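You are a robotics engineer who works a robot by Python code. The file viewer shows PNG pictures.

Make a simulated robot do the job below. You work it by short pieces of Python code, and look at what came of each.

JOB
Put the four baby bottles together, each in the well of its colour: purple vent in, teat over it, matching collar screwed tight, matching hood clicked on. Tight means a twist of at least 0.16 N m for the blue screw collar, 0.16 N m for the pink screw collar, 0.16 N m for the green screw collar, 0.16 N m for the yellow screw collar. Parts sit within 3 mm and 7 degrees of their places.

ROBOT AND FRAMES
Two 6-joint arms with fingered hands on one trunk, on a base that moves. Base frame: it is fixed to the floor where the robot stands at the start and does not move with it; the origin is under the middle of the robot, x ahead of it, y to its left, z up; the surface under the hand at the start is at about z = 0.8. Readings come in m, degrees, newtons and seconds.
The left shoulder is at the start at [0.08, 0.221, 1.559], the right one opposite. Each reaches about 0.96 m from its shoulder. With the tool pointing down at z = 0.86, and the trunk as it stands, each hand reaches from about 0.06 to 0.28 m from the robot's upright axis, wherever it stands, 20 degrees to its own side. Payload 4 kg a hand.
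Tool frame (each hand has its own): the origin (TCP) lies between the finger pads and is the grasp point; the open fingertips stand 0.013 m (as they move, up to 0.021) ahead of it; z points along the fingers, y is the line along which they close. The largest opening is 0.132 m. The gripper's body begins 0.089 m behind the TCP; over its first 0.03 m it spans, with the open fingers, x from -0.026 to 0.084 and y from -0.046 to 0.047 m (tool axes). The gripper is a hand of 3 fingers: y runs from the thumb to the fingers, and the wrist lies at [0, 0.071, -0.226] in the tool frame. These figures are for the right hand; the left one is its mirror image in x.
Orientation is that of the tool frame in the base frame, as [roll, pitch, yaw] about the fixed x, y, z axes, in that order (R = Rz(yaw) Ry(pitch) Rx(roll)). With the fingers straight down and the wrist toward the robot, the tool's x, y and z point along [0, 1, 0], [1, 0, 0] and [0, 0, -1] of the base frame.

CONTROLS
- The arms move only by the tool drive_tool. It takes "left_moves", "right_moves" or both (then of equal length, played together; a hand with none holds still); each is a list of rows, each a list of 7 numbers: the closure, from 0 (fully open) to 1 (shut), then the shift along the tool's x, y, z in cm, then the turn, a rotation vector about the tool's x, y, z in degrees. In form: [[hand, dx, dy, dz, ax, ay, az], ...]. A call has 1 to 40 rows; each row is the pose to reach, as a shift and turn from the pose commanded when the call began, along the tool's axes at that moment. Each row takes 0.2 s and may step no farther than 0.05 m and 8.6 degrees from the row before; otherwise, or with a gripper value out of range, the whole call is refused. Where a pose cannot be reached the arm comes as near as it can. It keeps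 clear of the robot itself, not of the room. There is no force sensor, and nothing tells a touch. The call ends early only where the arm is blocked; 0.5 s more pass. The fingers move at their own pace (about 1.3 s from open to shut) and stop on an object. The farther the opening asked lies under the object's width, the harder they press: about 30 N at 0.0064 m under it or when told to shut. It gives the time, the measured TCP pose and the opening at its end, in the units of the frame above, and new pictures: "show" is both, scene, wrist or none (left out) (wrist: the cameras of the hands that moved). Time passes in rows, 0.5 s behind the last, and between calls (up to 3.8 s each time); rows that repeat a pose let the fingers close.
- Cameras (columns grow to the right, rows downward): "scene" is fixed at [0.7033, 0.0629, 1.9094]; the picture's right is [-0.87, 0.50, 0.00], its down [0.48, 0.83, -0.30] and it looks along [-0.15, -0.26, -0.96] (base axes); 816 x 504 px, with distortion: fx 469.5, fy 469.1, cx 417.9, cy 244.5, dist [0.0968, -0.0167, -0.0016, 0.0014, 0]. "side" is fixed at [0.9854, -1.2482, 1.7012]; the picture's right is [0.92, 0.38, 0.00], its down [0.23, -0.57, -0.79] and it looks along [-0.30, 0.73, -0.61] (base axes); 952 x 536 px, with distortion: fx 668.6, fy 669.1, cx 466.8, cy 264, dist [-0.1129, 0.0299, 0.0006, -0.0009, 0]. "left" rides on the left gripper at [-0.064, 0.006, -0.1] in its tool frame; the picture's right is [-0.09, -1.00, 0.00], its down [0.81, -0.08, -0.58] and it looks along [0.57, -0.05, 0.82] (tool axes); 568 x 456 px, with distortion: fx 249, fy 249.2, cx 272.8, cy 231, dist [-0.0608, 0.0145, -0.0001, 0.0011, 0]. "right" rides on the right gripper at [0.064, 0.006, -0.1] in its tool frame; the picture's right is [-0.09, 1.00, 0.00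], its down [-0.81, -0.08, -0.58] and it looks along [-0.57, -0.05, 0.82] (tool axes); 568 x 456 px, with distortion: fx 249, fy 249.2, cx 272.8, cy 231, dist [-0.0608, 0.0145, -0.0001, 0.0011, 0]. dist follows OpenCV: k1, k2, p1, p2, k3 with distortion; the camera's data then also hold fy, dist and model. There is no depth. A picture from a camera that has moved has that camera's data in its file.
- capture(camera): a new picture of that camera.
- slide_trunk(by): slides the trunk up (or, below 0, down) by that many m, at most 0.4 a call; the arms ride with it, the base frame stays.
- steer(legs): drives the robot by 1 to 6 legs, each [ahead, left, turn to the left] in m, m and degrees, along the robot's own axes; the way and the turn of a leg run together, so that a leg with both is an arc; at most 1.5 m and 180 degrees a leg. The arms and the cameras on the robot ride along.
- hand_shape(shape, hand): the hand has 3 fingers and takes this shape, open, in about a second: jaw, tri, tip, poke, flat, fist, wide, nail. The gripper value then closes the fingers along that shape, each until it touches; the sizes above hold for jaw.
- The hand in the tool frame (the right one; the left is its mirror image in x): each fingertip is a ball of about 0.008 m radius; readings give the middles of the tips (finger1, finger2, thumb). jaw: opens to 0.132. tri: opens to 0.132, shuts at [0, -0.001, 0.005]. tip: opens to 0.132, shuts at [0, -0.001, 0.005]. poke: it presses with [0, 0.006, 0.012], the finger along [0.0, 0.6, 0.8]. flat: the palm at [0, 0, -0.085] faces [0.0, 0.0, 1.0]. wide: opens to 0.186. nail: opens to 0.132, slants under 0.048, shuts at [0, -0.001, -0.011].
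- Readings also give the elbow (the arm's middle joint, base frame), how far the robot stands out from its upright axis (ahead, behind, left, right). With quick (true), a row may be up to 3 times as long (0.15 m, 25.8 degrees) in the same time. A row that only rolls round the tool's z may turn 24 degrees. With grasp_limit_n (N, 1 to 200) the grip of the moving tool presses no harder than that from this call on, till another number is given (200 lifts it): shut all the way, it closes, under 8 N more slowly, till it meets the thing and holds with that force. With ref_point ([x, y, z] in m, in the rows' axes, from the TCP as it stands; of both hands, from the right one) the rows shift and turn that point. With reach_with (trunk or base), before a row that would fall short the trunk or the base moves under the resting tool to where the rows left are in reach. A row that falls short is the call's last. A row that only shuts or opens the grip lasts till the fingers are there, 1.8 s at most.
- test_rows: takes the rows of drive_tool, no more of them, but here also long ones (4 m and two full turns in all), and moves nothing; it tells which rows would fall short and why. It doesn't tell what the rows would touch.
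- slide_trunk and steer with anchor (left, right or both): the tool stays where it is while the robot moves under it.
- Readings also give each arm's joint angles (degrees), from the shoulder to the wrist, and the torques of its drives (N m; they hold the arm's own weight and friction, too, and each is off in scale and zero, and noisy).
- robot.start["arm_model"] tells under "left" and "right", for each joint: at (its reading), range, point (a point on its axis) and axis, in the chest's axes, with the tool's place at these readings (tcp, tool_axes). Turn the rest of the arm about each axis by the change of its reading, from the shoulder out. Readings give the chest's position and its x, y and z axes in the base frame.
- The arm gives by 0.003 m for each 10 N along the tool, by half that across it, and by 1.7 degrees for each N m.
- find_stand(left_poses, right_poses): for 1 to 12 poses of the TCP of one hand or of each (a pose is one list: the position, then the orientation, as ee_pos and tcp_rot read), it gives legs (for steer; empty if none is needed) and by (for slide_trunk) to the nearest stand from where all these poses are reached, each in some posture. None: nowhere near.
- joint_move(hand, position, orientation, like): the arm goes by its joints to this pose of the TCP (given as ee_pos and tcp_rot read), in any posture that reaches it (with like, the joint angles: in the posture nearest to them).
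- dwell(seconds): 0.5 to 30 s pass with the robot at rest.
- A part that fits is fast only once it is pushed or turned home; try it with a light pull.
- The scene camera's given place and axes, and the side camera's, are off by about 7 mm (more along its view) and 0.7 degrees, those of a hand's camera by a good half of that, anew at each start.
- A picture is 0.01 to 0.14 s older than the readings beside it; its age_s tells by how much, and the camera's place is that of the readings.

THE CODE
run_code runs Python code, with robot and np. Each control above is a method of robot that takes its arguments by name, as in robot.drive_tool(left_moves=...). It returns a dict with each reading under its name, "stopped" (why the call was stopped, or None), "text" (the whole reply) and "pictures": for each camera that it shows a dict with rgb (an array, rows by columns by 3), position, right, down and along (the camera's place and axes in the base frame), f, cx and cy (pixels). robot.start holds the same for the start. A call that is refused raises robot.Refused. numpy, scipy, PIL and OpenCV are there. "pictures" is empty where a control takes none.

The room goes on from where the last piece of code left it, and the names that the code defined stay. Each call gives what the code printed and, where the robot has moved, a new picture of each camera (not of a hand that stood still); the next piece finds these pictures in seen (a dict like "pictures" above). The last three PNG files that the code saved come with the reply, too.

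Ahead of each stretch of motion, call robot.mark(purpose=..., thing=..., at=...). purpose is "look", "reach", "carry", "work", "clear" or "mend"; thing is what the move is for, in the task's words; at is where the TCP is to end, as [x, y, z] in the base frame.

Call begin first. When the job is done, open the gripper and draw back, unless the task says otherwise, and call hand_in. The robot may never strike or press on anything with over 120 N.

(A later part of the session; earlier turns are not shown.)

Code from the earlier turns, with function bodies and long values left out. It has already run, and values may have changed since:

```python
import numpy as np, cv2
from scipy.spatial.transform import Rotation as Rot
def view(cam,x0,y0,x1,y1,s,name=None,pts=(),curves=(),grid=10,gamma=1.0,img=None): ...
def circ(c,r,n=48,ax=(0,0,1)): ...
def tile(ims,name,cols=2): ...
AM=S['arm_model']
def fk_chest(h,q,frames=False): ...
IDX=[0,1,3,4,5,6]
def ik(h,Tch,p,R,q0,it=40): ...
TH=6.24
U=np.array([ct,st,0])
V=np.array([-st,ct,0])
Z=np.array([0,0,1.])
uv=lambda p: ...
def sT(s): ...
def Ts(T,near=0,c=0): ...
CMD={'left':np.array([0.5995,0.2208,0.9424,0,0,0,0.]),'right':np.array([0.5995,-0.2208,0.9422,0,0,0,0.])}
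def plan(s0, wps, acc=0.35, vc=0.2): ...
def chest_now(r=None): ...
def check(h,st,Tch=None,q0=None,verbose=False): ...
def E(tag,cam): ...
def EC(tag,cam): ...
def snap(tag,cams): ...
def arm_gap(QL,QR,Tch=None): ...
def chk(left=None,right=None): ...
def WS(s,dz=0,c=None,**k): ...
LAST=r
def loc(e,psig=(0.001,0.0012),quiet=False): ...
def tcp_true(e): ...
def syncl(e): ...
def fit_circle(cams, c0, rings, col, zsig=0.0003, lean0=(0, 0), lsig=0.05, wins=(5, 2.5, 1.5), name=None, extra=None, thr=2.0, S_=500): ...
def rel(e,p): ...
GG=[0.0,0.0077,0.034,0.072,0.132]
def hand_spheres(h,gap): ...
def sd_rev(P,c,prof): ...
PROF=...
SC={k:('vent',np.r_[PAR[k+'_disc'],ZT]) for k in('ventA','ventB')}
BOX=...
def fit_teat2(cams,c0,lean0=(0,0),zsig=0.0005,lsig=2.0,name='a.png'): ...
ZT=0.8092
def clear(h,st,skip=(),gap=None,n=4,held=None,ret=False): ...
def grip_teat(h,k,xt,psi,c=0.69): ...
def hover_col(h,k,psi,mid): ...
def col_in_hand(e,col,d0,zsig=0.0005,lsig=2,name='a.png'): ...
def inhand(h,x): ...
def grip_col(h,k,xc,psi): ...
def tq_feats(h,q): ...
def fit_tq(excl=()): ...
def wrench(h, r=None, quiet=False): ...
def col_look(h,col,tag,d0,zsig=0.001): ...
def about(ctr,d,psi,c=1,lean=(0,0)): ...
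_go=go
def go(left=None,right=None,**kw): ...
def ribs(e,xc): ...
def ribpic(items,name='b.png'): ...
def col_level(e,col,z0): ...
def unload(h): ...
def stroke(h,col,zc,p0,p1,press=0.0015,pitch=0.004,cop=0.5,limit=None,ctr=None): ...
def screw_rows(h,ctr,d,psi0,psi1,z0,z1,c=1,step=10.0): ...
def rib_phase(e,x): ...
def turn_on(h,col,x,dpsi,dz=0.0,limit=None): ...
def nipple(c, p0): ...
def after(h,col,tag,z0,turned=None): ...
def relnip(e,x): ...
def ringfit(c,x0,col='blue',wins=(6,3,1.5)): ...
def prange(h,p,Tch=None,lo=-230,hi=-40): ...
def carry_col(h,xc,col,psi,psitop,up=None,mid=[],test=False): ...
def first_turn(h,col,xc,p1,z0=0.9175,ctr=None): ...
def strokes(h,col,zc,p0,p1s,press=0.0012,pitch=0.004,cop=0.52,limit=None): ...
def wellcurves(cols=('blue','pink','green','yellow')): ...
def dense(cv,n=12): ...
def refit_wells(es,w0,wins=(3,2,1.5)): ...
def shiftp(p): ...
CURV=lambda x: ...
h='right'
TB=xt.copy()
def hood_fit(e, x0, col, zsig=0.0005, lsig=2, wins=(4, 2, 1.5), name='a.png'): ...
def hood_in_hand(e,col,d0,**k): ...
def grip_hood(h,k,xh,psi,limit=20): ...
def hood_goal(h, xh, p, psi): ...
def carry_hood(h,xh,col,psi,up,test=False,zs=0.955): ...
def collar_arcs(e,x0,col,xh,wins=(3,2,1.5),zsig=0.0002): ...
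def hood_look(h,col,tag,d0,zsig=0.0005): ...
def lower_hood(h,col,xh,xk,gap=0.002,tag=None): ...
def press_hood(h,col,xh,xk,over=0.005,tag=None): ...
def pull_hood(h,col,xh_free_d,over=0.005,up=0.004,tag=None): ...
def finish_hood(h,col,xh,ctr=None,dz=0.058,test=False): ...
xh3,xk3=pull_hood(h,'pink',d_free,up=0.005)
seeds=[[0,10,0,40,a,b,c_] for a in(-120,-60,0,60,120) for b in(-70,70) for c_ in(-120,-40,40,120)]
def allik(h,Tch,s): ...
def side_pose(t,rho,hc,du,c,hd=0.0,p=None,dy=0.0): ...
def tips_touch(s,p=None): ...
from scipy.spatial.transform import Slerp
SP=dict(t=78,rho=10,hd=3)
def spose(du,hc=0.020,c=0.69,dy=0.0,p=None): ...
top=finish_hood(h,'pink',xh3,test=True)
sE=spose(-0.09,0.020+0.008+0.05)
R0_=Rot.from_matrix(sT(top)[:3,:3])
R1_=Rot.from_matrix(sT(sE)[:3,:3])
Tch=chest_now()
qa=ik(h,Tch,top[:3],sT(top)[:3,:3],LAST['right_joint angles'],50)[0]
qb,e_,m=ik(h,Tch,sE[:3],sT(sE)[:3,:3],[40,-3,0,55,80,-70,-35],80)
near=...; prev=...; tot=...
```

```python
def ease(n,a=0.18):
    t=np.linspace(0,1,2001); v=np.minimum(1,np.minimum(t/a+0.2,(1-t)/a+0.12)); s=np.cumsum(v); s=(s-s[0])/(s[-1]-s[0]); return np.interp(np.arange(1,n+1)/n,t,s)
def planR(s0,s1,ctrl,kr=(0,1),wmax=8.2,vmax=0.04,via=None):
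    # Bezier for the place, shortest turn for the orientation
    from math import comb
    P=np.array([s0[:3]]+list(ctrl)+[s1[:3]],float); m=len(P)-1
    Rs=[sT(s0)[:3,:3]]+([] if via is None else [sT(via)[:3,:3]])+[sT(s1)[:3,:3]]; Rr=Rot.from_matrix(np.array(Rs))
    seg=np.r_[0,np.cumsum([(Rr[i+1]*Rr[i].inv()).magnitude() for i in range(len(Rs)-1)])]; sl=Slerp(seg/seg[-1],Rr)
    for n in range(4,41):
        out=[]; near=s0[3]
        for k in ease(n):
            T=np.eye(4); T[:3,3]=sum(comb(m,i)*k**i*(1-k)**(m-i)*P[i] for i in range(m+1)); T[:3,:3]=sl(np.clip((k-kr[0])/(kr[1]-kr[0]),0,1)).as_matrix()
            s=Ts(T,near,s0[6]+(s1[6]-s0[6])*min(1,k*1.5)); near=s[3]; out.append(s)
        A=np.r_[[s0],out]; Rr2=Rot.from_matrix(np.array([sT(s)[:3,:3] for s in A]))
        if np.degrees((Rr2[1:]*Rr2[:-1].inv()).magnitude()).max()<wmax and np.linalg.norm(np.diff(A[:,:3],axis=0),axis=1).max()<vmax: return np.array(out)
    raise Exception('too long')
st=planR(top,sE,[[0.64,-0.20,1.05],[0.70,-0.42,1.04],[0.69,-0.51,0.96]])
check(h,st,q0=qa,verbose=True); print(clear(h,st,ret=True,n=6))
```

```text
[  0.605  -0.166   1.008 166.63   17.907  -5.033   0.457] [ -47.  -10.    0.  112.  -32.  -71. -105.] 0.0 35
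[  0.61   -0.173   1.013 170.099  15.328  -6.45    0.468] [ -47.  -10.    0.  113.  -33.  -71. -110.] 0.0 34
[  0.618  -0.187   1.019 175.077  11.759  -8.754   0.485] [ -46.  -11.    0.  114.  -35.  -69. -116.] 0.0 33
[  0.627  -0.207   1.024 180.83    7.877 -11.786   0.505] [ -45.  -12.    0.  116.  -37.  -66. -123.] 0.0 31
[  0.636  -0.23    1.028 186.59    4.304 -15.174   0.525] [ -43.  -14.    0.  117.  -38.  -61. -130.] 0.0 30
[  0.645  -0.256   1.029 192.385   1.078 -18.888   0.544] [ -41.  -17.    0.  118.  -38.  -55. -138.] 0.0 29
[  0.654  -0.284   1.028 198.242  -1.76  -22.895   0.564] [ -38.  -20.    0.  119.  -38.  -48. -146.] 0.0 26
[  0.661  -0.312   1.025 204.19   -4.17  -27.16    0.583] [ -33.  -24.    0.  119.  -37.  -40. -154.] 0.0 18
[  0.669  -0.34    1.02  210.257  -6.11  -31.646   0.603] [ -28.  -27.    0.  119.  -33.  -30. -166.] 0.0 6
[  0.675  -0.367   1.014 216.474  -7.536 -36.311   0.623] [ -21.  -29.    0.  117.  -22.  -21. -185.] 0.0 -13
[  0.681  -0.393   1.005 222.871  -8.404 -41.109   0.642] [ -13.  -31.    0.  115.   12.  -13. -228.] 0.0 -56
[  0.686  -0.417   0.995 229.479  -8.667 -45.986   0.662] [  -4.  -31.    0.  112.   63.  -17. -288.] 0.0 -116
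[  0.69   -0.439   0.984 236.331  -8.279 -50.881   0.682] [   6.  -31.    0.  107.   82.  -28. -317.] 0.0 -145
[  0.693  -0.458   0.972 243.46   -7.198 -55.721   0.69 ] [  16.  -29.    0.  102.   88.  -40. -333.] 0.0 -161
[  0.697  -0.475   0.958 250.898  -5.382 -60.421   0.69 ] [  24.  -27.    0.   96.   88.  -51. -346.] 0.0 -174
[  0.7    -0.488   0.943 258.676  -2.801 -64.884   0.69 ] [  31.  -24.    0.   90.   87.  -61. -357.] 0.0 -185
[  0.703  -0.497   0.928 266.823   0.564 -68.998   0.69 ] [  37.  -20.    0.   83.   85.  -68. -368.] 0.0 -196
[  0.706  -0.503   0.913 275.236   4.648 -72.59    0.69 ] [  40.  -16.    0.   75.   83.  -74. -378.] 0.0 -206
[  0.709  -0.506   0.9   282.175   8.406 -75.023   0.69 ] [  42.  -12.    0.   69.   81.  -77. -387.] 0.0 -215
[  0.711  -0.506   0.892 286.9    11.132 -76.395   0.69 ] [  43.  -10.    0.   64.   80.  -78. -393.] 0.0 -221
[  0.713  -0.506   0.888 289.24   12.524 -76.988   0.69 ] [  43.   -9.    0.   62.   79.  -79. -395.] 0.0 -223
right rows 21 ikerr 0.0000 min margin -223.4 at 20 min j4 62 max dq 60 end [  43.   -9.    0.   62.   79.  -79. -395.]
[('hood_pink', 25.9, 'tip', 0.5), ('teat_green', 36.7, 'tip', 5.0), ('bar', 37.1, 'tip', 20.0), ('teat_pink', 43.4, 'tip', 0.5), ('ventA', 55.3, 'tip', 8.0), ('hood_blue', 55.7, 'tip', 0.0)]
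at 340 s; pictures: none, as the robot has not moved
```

```python
def rows_of(s0,st):
    T0=sT(s0); out=[]; prev=np.zeros(3)
    for s in st:
        D_=np.linalg.inv(T0)@sT(s); v=np.degrees(Rot.from_matrix(D_[:3,:3]).as_rotvec()); n=np.linalg.norm(v)
        if n>90:
            v2=v*(n-360)/n
            if np.linalg.norm(v2-prev)<np.linalg.norm(v-prev): v=v2
        prev=v; out.append([float(np.clip(s[6],0,1))]+(D_[:3,3]*100).tolist()+v.tolist())
    return out
rv=(R1_*R0_.inv()).as_rotvec(); n_=np.linalg.norm(rv); rvl=rv*(n_-2*np.pi)/n_
Tv=np.eye(4); Tv[:3,:3]=(Rot.from_rotvec(rvl/2)*R0_).as_matrix(); via=Ts(Tv,50); print(via)
st=planR(top,sE,[[0.66,-0.20,1.05],[0.72,-0.42,1.03],[0.69,-0.51,0.95]],via=via)
Q=check(h,st,q0=qa,verbose=True); print(clear(h,st,ret=True,n=6)); print(arm_gap([LAST['left_joint angles']],Q).min())
```

```text
[  0.       0.       0.      69.0602  72.943  -27.8226   0.    ]
[  0.605  -0.165   1.006 162.938  20.717  -3.705   0.454] [ -45.  -10.    0.  112.  -29.  -72. -103.] 0.0 35
[  0.609  -0.168   1.01  160.073  22.932  -2.805   0.461] [ -43.  -10.    0.  113.  -26.  -72. -102.] 0.0 34
[  0.615  -0.174   1.013 156.066  26.068  -1.745   0.47 ] [ -39.  -10.    0.  114.  -23.  -72. -101.] 0.0 33
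[  0.622  -0.184   1.017 150.866  30.166  -0.718   0.481] [ -35.  -11.    0.  114.  -18.  -73. -100.] 0.0 33
[  0.631  -0.196   1.021 144.671  35.034  -0.017   0.495] [-30. -11.   0. 115. -12. -73. -99.] 0.0 32
[  0.639  -0.211   1.024 138.248  39.989   0.116   0.509] [-24. -12.   0. 115.  -6. -74. -98.] 0.0 32
[  0.647  -0.228   1.026 131.619  44.925  -0.366   0.523] [-18. -12.   0. 115.   1. -74. -97.] 0.0 32
[  0.654  -0.246   1.026 124.751  49.774  -1.498   0.536] [-12. -13.   0. 114.   7. -75. -97.] 0.0 33
[  0.661  -0.264   1.026 117.61   54.455  -3.31    0.55 ] [ -6. -13.   0. 112.  12. -76. -97.] 0.0 35
[  0.667  -0.284   1.024 110.161  58.877  -5.83    0.564] [  0. -13.   0. 110.  18. -77. -97.] 0.0 37
[  0.673  -0.303   1.022 102.372  62.938  -9.073   0.578] [  6. -13.   0. 108.  23. -79. -96.] 0.0 36
[  0.678  -0.323   1.018  94.21   66.523 -13.042   0.591] [ 11. -12.   0. 105.  28. -80. -95.] 0.0 35
[  0.683  -0.342   1.014  85.649  69.505 -17.718   0.605] [ 16. -12.   0. 102.  32. -82. -94.] 0.0 33
[  0.687  -0.362   1.009  76.67   71.752 -23.054   0.619] [ 21. -11.   0.  99.  35. -84. -92.] 0.0 31
[  0.69   -0.38    1.003  67.261  73.129 -28.973   0.633] [ 26. -10.   0.  95.  39. -86. -91.] 0.0 29
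[  0.693  -0.398   0.997  57.425  73.512 -35.355   0.646] [ 29.  -9.   0.  91.  42. -87. -88.] 0.0 28
[  0.696  -0.415   0.99   47.182  72.794 -42.037   0.66 ] [ 33.  -9.   0.  88.  45. -88. -86.] 0.0 27
[  0.697  -0.431   0.982  36.569  70.907 -48.817   0.674] [ 36.  -8.   0.  84.  47. -89. -83.] 0.0 26
[  0.699  -0.445   0.974  25.644  67.833 -55.457   0.688] [ 39.  -7.   0.  80.  50. -90. -79.] 0.0 25
[  0.7    -0.458   0.965  14.484  63.62  -61.702   0.69 ] [ 41.  -7.   0.  77.  53. -90. -76.] 0.0 25
[  0.701  -0.47    0.956   3.184  58.381 -67.298   0.69 ] [ 43.  -6.   0.  73.  55. -91. -72.] 0.0 24
[  0.702  -0.48    0.946  -8.154  52.298 -72.022   0.69 ] [ 45.  -6.   0.  70.  58. -90. -67.] 0.0 25
[  0.703  -0.489   0.936 -19.422  45.605 -75.697   0.69 ] [ 46.  -6.   0.  68.  61. -90. -63.] 0.0 25
[  0.704  -0.495   0.926 -30.518  38.566 -78.211   0.69 ] [ 47.  -6.   0.  66.  64. -89. -58.] 0.0 26
[  0.706  -0.501   0.917 -41.355  31.449 -79.523   0.69 ] [ 47.  -7.   0.  64.  67. -87. -52.] 0.0 28
[  0.707  -0.504   0.907 -51.308  24.87  -79.68    0.69 ] [ 46.  -7.   0.  63.  71. -85. -47.] 0.0 30
[  0.709  -0.505   0.9   -59.122  19.784 -79.08    0.69 ] [ 45.  -8.   0.  62.  74. -83. -43.] 0.0 32
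[  0.711  -0.506   0.894 -64.888  16.126 -78.222   0.69 ] [ 44.  -8.   0.  62.  76. -81. -39.] 0.0 34
[  0.712  -0.506   0.89  -68.737  13.749 -77.454   0.69 ] [ 44.  -9.   0.  62.  78. -79. -37.] 0.0 36
[  0.713  -0.506   0.888 -70.76   12.524 -76.988   0.69 ] [ 43.  -9.   0.  62.  79. -79. -35.] 0.0 36
right rows 30 ikerr 0.0000 min margin 24.4 at 20 min j4 62 max dq 6 end [ 43.  -9.   0.  62.  79. -79. -35.]
[('hood_pink', 27.0, 'tip', 0.0), ('bar', 37.1, 'tip', 29.0), ('teat_pink', 44.7, 'tip', 0.5), ('hood_blue', 53.6, 'tip', 0.0), ('leg1', 57.0, 'tip', 29.0), ('col_pink', 59.8, 'tip', 0.0)]
0.17885128536481287
at 340 s; pictures: none, as the robot has not moved
```

```python
xh3[2]-=0.0012
finish_hood(h,'pink',xh3)
st=planR(CMD[h],sE,[[0.66,-0.20,1.05],[0.72,-0.42,1.03],[0.69,-0.51,0.95]],via=via)
chk(right=st); cl=clear(h,st,ret=True); print(cl); assert cl[0][1]>10
t=_go(right=st,test=True); assert 'every row is in reach' in t['text']
robot.mark(purpose='reach',thing='teat',at=spose(0.003)[:3].tolist())
r=go(right=st); print(r['chest position'])
o=snap('tB_high',['right','side','scene']); c=loc(o[h]); syncl(o[h])
```

```text
right rows 7 ikerr 0.0000 min margin 35.2 at 6 min j4 102 max dq 3 end [ -46.  -10.    0.  112.  -31.  -72. -103.]
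clear right [('hood_pink', 8.8, 'tip', 0.0), ('col_pink', 12.7, 'tip', 0.0), ('teat_pink', 18.2, 'tip', 0.0), ('ventC', 19.5, 'tip', 0.0)]
right t 342.4 meas [ 0.6016 -0.165   1.0054] psi 164.7 err mm [-0.8 -1.9 -0.3] deg [0.01 0.19 0.05] gap 0.0725 q [-46.9, -10.2, 0.0, 112.7, -30.8, -72.0, -102.9] tq [0.14, 8.61, 1.77, 5.99, -0.34, 0.16, -0.04]
loc hpink_done right 174 med 0.14 dpos mm [-0.54  0.15 -0.94] [ 0.   -0.01 -0.02]
syncl right [-0.8 -1.   0.7] [-0.06  0.09 -0.06]
pink hood [ 0.6016 -0.1618  0.9297 -0.2021 -0.0579] med 0.11 [73, 12, 13] in tool [23.92 -0.64 72.88]
hood-well [-0.0317  0.2641]
right rows 30 ikerr 0.0000 min margin 24.5 at 20 min j4 61 max dq 6 end [ 43.  -9.   0.  61.  79. -79. -35.]
arm gap 0.179 at 0
[('hood_pink', 28.0, 'tip', 0.0), ('bar', 37.1, 'tip', 29.0), ('teat_pink', 46.5, 'tip', 0.5), ('hood_blue', 55.5, 'tip', 0.0)]
every row is in reach
right fingertips at the last pose, as now bent (base frame): [[0.731, -0.544, 0.906], [0.727, -0.549, 0.883], [0.71, -0.46, 0.88]]
right t 349.2 meas [ 0.7141 -0.5043  0.8884] psi -70.4 err mm [1.5 1.5 0.2] deg [ 0.39  0.61 -0.09] gap 0.0406 q [43.1, -8.9, 0.0, 61.9, 79.0, -79.1, -35.4] tq [-0.01, 4.89, 1.67, 3.43, 0.94, -0.48, -0.12]
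[0.2253, -0.2581, 1.5593]
loc tB_high right 215 med 0.11 dpos mm [-0.05 -0.52 -0.42] [-0.06 -0.01 -0.09]
syncl right [3.4 1.5 0.3] [ 0.21  0.44 -0.11]
at 349 s; pictures: scene, right, side, b.png
```

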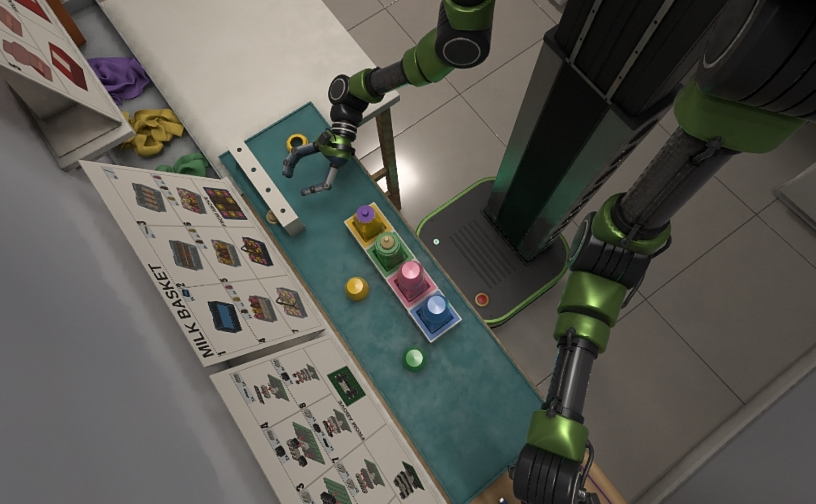

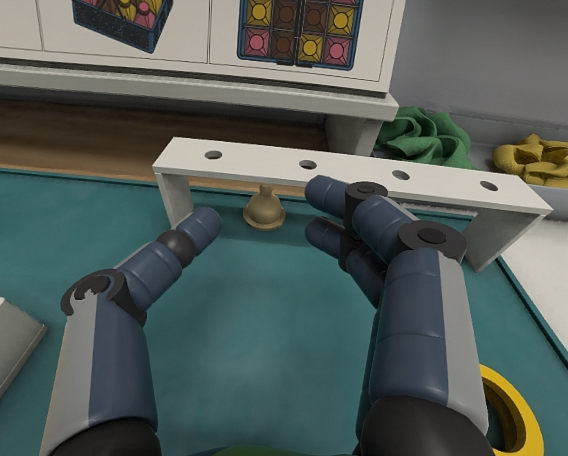

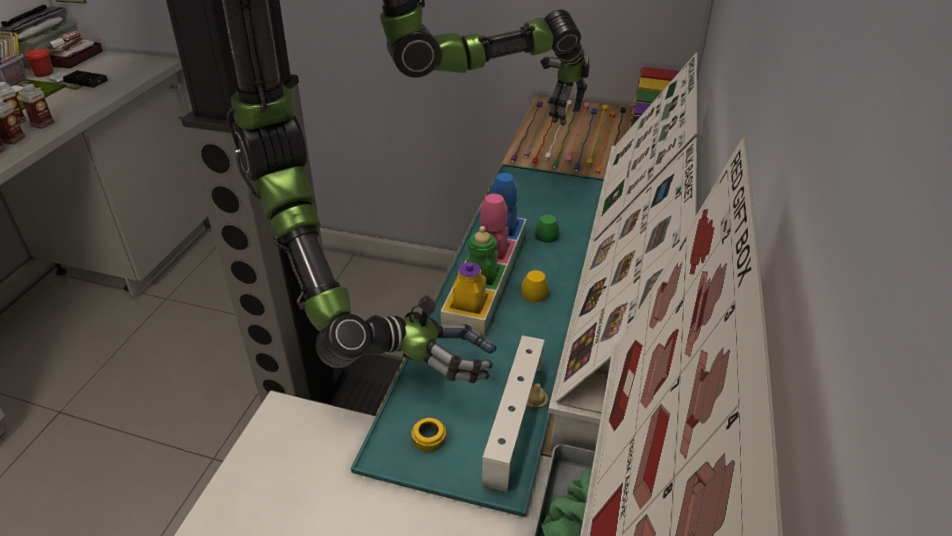

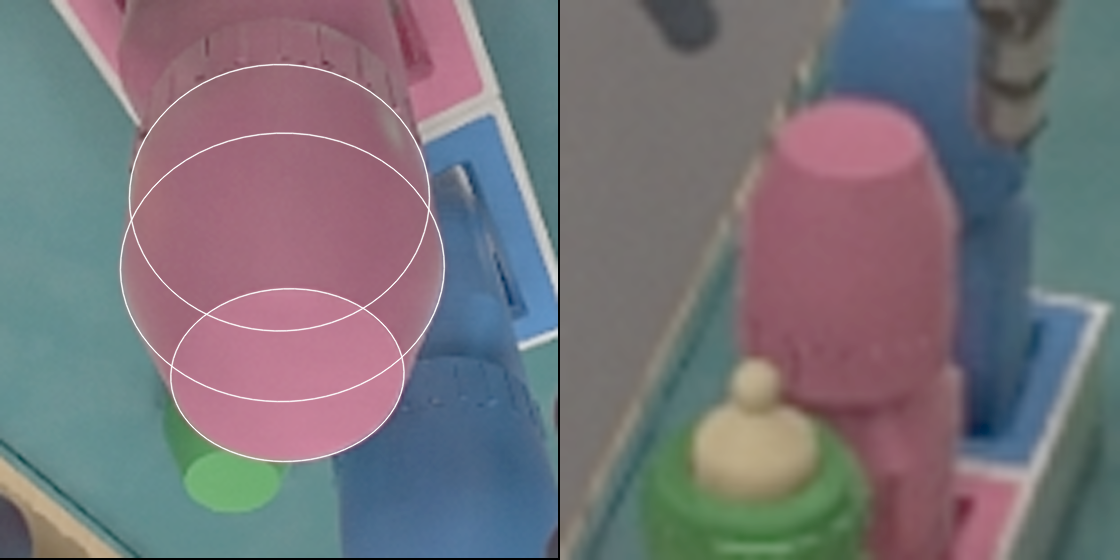

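```python
def boxcurves(b):
    lo,hi=np.array(b[0]),np.array(b[1]); Wd=lambda p:p[0]*U+p[1]*V+p[2]*Z; out=[]
    for ax_ in range(3):
        o1,o2=[i for i in range(3) if i!=ax_]
        for a in(lo,hi):
            for b_ in(lo,hi):
                p=lo.copy(); p[o1]=a[o1]; p[o2]=b_[o2]; q=p.copy(); q[ax_]=hi[ax_]; out.append(np.array([Wd(p+(q-p)*k) for k in np.linspace(0,1,12)]))
    return out
xt=fit_teat2([c],np.r_[TB[:2],ZT],zsig=0.0002,lsig=0.2,name=None); print(xt[:2]-TB[:2]); i1=fit_circle.ims
cvs=boxcurves(BOX['bar'])+boxcurves(BOX['leg1'])+boxcurves(BOX['leg2'])
tile([view(c,130,110,360,260,4.5,curves=cvs,grid=0,gamma=0.7)]+i1,'a.png',2)
cs=EC('tB_high','side'); T=sT(CMD[h]); P,r_,tg=hand_spheres(h,0.0406); P=P@T[:3,:3].T+T[:3,3]
view(cs,290,270,560,420,4.5,curves=[circ(p,rr,ax=cs.pos-p) for p,rr,t_ in zip(P,r_,tg) if t_ in('body','wrist','cam')],grid=0,gamma=0.7,name='b.png')
```

```text
teat [ 0.8062 -0.4905  0.8092  0.0099 -0.0084] med 0.52
[0.0002 0.0001]
at 349 s; pictures: b.png
```

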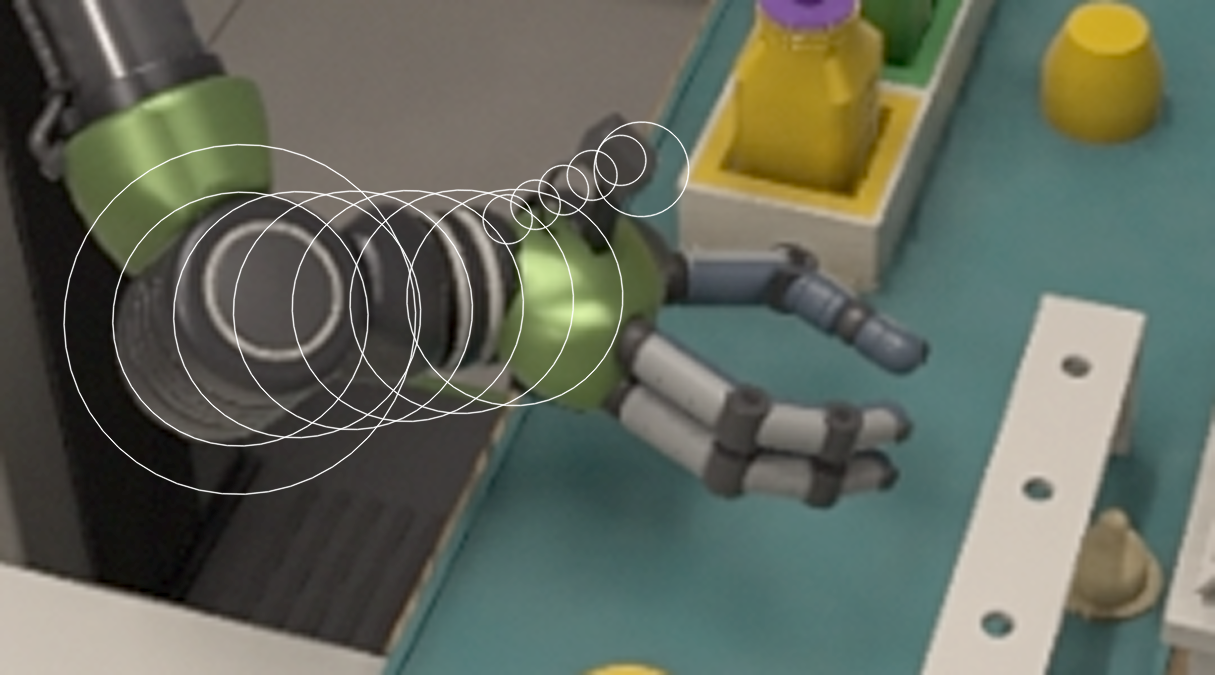

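```python
tile([view(c,130,110,360,260,4,curves=cvs,grid=0,gamma=0.7)]+i1,'a.png',2)
def handview(tag,cam,s,gap,w=75,sc=6):
    cs=EC(tag,cam); T=sT(s); P,r_,tg=hand_spheres(h,gap); P=P@T[:3,:3].T+T[:3,3]; m=cs.proj(T[:3,3]-0.13*T[:3,2])[0]
    return view(cs,m[0]-w*0.7,m[1]-w,m[0]+w*0.7,m[1]+w,sc,curves=[circ(p,rr,ax=cs.pos-p) for p,rr,t_ in zip(P,r_,tg) if t_ in('body',)],grid=0,gamma=0.7)
tile([handview('bh_hover','side',Ts(tcp_true(E('bh_hover','right')),97),0.07,w=85,sc=5),handview('ph_hover','side',Ts(tcp_true(E('ph_hover','right')),97),0.07,w=85,sc=5),handview('tB_high','scene',CMD[h],0.04,w=60,sc=7)],'b.png',3)
```

```text
at 349 s; pictures: a.png, b.png
```

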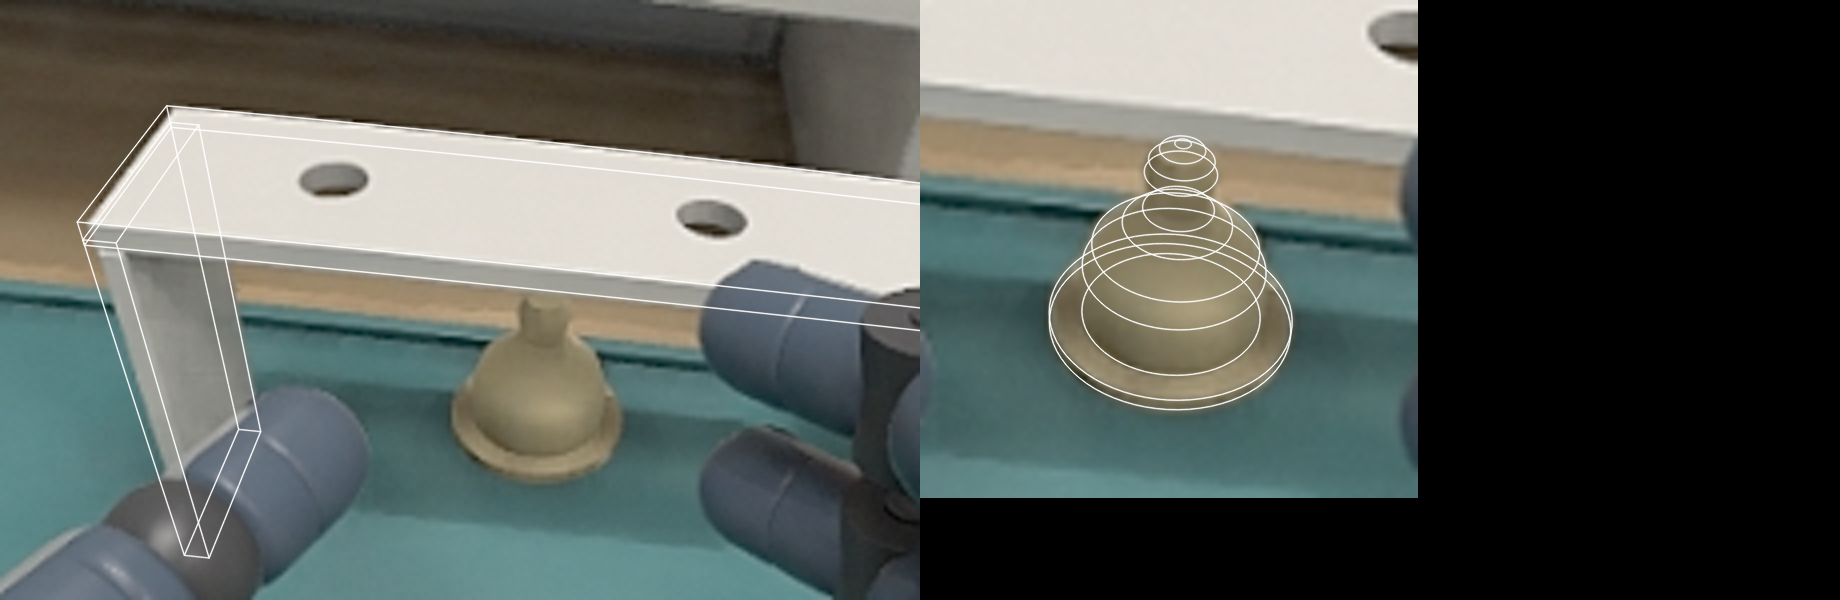

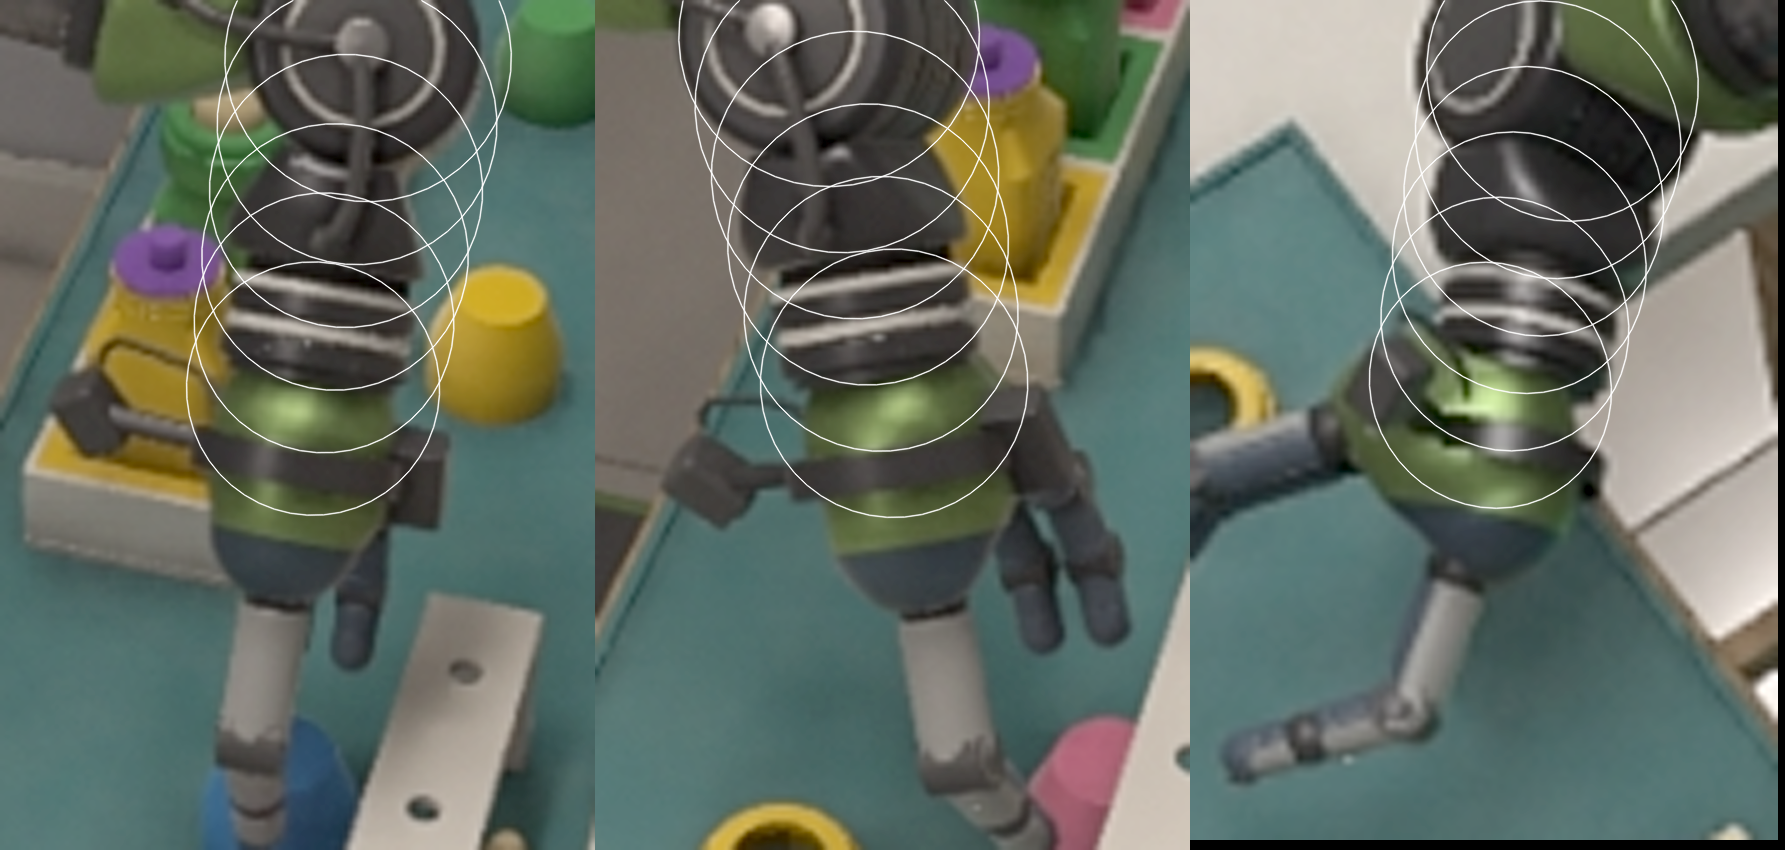

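```python
def toolbox(T,lo,hi):
    out=[]; lo=np.array(lo); hi=np.array(hi)
    for ax_ in range(3):
        o1,o2=[i for i in range(3) if i!=ax_]
        for a in(lo,hi):
            for b_ in(lo,hi):
                p=lo.copy(); p[o1]=a[o1]; p[o2]=b_[o2]; q=p.copy(); q[ax_]=hi[ax_]; out.append(np.array([p,q])@T[:3,:3].T+T[:3,3])
    return out
def blockview(tag,cam,hh,lo,hi,w=30,sc=10):
    cs=EC(tag,cam); T=tcp_true(E(tag,hh)); lo=np.array(lo,float); hi=np.array(hi,float)
    if hh=='left': lo[0],hi[0]=-hi[0],-lo[0]
    m=cs.proj(T[:3,:3]@((lo+hi)/2)+T[:3,3])[0]
    return view(cs,m[0]-w,m[1]-w,m[0]+w,m[1]+w,sc,curves=toolbox(T,lo,hi),grid=0,gamma=0.55)
lo,hi=(-0.045,-0.012,-0.137),(-0.028,0.012,-0.117)
tile([blockview('bh_hover','side','right',lo,hi),blockview('ph_hover','side','right',lo,hi),blockview('cpink_near','side','left',lo,hi),blockview('hblue_near','side','right',lo,hi),blockview('bh_hover','scene','right',lo,hi),blockview('cp5','scene','left',lo,hi)],'a.png',3)
```

```text
at 349 s; pictures: a.png
```

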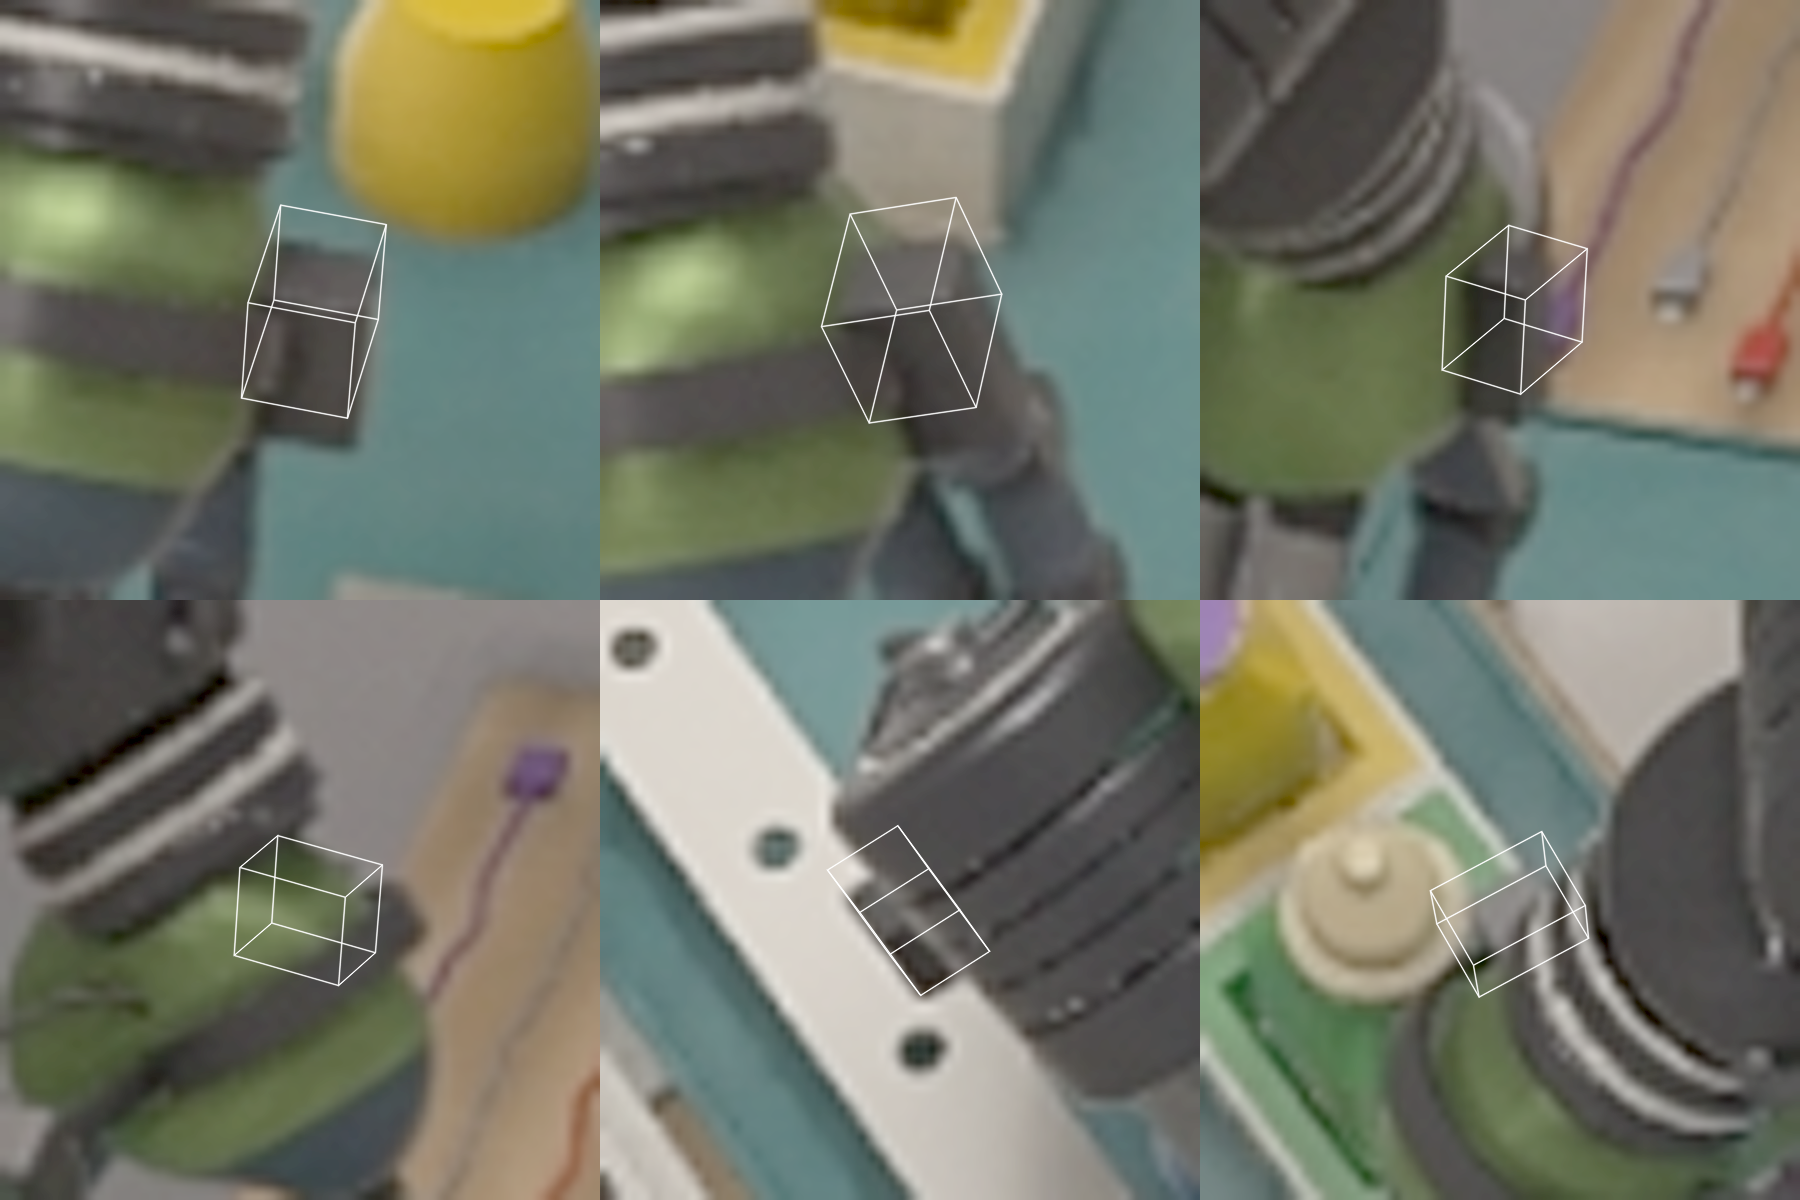

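```python
_hs=hand_spheres
def hand_spheres(h,gap):
    P,r,tg=_hs(h,gap); sg=1 if h=='right' else -1
    B=np.array([[-0.040*sg,y,z] for y in(-0.003,0.006) for z in(-0.113,-0.126)])
    return np.r_[P,B],np.r_[r,np.full(4,0.006)],tg+['clamp']*4
BOX['leg1']=((0.7035,-0.5105,0.8),(0.7435,-0.504,0.88))
TB=np.r_[0.5*(TB[:2]+xt[:2]),ZT]; SC['teatB']=('teat',TB.copy())
s=CMD[h].copy(); s[2]-=0.05; print(clear(h,np.array([CMD[h],s]),ret=True))
SP.update(t=76.5,rho=6,hd=4)
sg=spose(0.003,0.0218); print(clear(h,np.array([sg]),ret=True,n=6),tips_touch(sg))
r=robot.slide_trunk(by=-0.05); LAST=r
for k in CMD: CMD[k][2]-=0.05
print(r['stopped'],r['right_ee_pos'],r['left_ee_pos'],r['chest position'],r['right_joint angles'],r['trunk travel left (down, up)'])
o=snap('tB_low',['right','side']); c=loc(o[h]); syncl(o[h])
```

```text
[('tray', 7.3, 'clamp', 1.0), ('bar', 28.8, 'tip', 0.5), ('ycol', 39.7, 'mid', 1.0), ('leg1', 52.0, 'tip', 0.5)]
[('leg1', 3.9, 'mid', 0.0), ('tray', 4.3, 'clamp', 0.0), ('teatB', 6.0, 'tip', 0.0), ('bar', 6.6, 'prox', 0.0), ('ycol', 19.0, 'wrist', 0.0), ('ledge', 45.9, 'tip', 0.0)] [('up', 'open clr 14.3', 'y 13.4', 'u 6.9 h 34.8'), ('low', 'open clr 6.1', 'y 21.8', 'u 2.3 h 12.4'), ('th', 'open clr 6.6', 'y 20.9', 'u 1.0 h 19.7')]
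None [0.7146, -0.5052, 0.8383] [0.6305, 0.2987, 0.9213] [0.2248, -0.2596, 1.509] [43.1, -8.9, 0.0, 62.0, 78.9, -79.0, -35.4] [-0.762, 0.078]
loc tB_low right 212 med 0.11 dpos mm [-0.23 -0.54  0.22] [-0.1  -0.09 -0.09]
syncl right [ 0.1 -0.7  1.1] [ 0.13  0.08 -0.01]
at 350 s; pictures: scene, right, left, side
```

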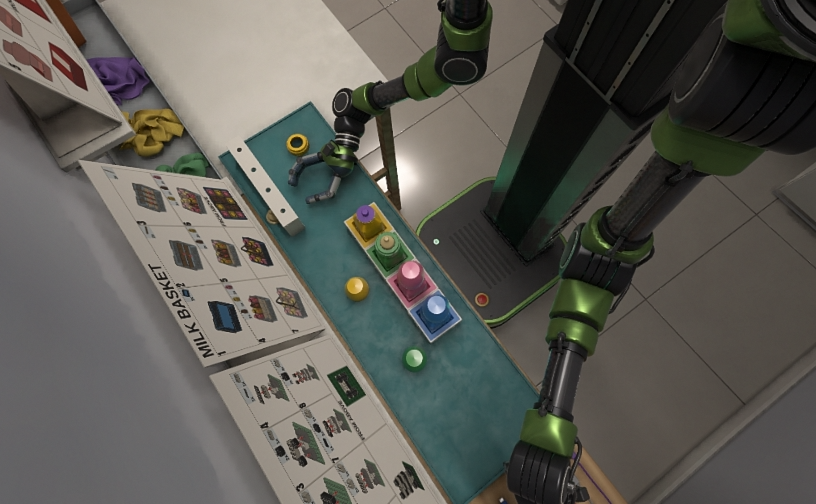

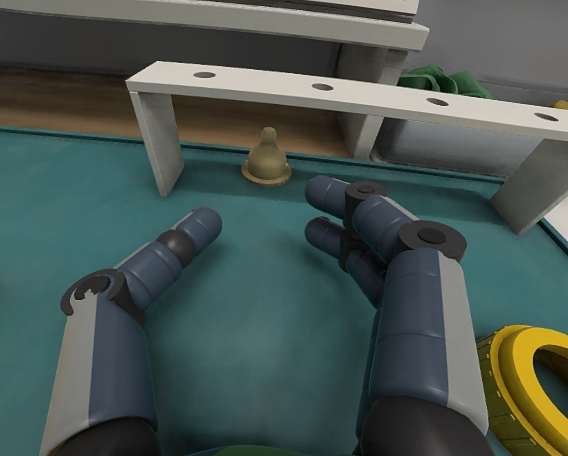

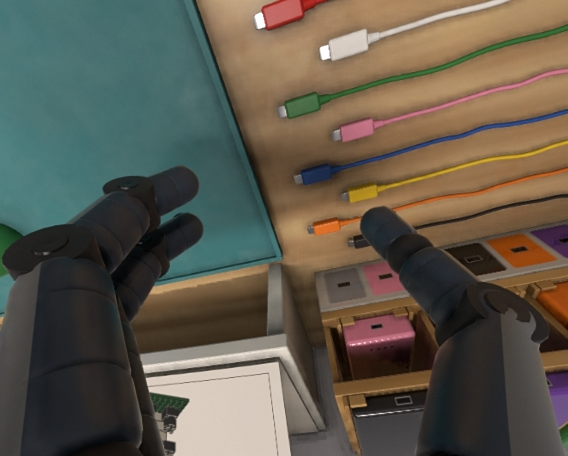

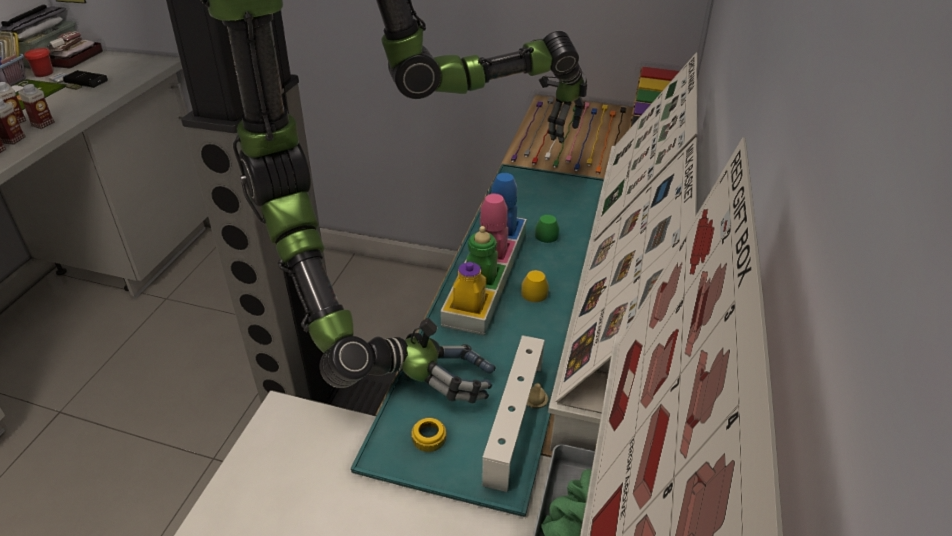

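```python
cvs=boxcurves(BOX['bar'])+boxcurves(BOX['leg1'])
i0=view(c,110,50,340,210,4,curves=cvs,grid=0,gamma=0.7)
s1=spose(-0.028,0.0232,c=0.70,dy=0.0012)
st=plan(CMD[h],[WS(spose(-0.05,0.0245,c=0.70,dy=0.0012),v=0.016,r=0.01),WS(s1,v=0.010)]); check(h,st); cl=clear(h,st,ret=True,n=5); print(cl); assert cl[0][1]>3
r=go(right=st); print(r['chest position'])
o=snap('tB_near',['right','side']); c=loc(o[h]); syncl(o[h])
xt=fit_teat2([c],TB,zsig=0.0005,lsig=0.2,name=None); print((xt[:3]-TB)*1e3,rel(o[h],xt))
tile([i0,view(c,60,40,400,310,2.6,curves=cvs,grid=0,gamma=0.7)]+fit_circle.ims,'a.png',2)
```

```text
right rows 5 ikerr 0.0000 min margin 37.6 at 0 min j4 52 max dq 3 end [ 34.  -0.   0.  52.  85. -73. -32.]
[('tray', 5.7, 'clamp', 4.0), ('bar', 14.3, 'mid', 4.0), ('teatB', 16.9, 'tip', 4.0), ('leg1', 18.9, 'mid', 4.0), ('ycol', 38.3, 'wrist', 4.0)]
right t 351.9 meas [ 0.7701 -0.498   0.8315] psi -73.7 err mm [-4.1 -0.5 -2. ] deg [0.02 0.05 0.08] gap 0.0393 q [35.1, -0.9, 0.0, 52.7, 84.5, -74.0, -32.0] tq [-0.08, 9.43, 1.74, 3.65, 1.05, -0.46, -0.12]
[0.2265, -0.2587, 1.5097]
loc tB_near right 103 med 0.13 dpos mm [-0.73  0.64 -1.13] [ 0.    0.01 -0.03]
syncl right [-2.2 -0.2 -1.3] [-0.04  0.07 -0.03]
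teat [ 0.8059 -0.4906  0.8095  0.0079 -0.0102] med 0.60
[-0.1801 -0.0429  0.2965] [-13.86  -2.44  38.95]
at 352 s; pictures: scene, right, side, a.png
```

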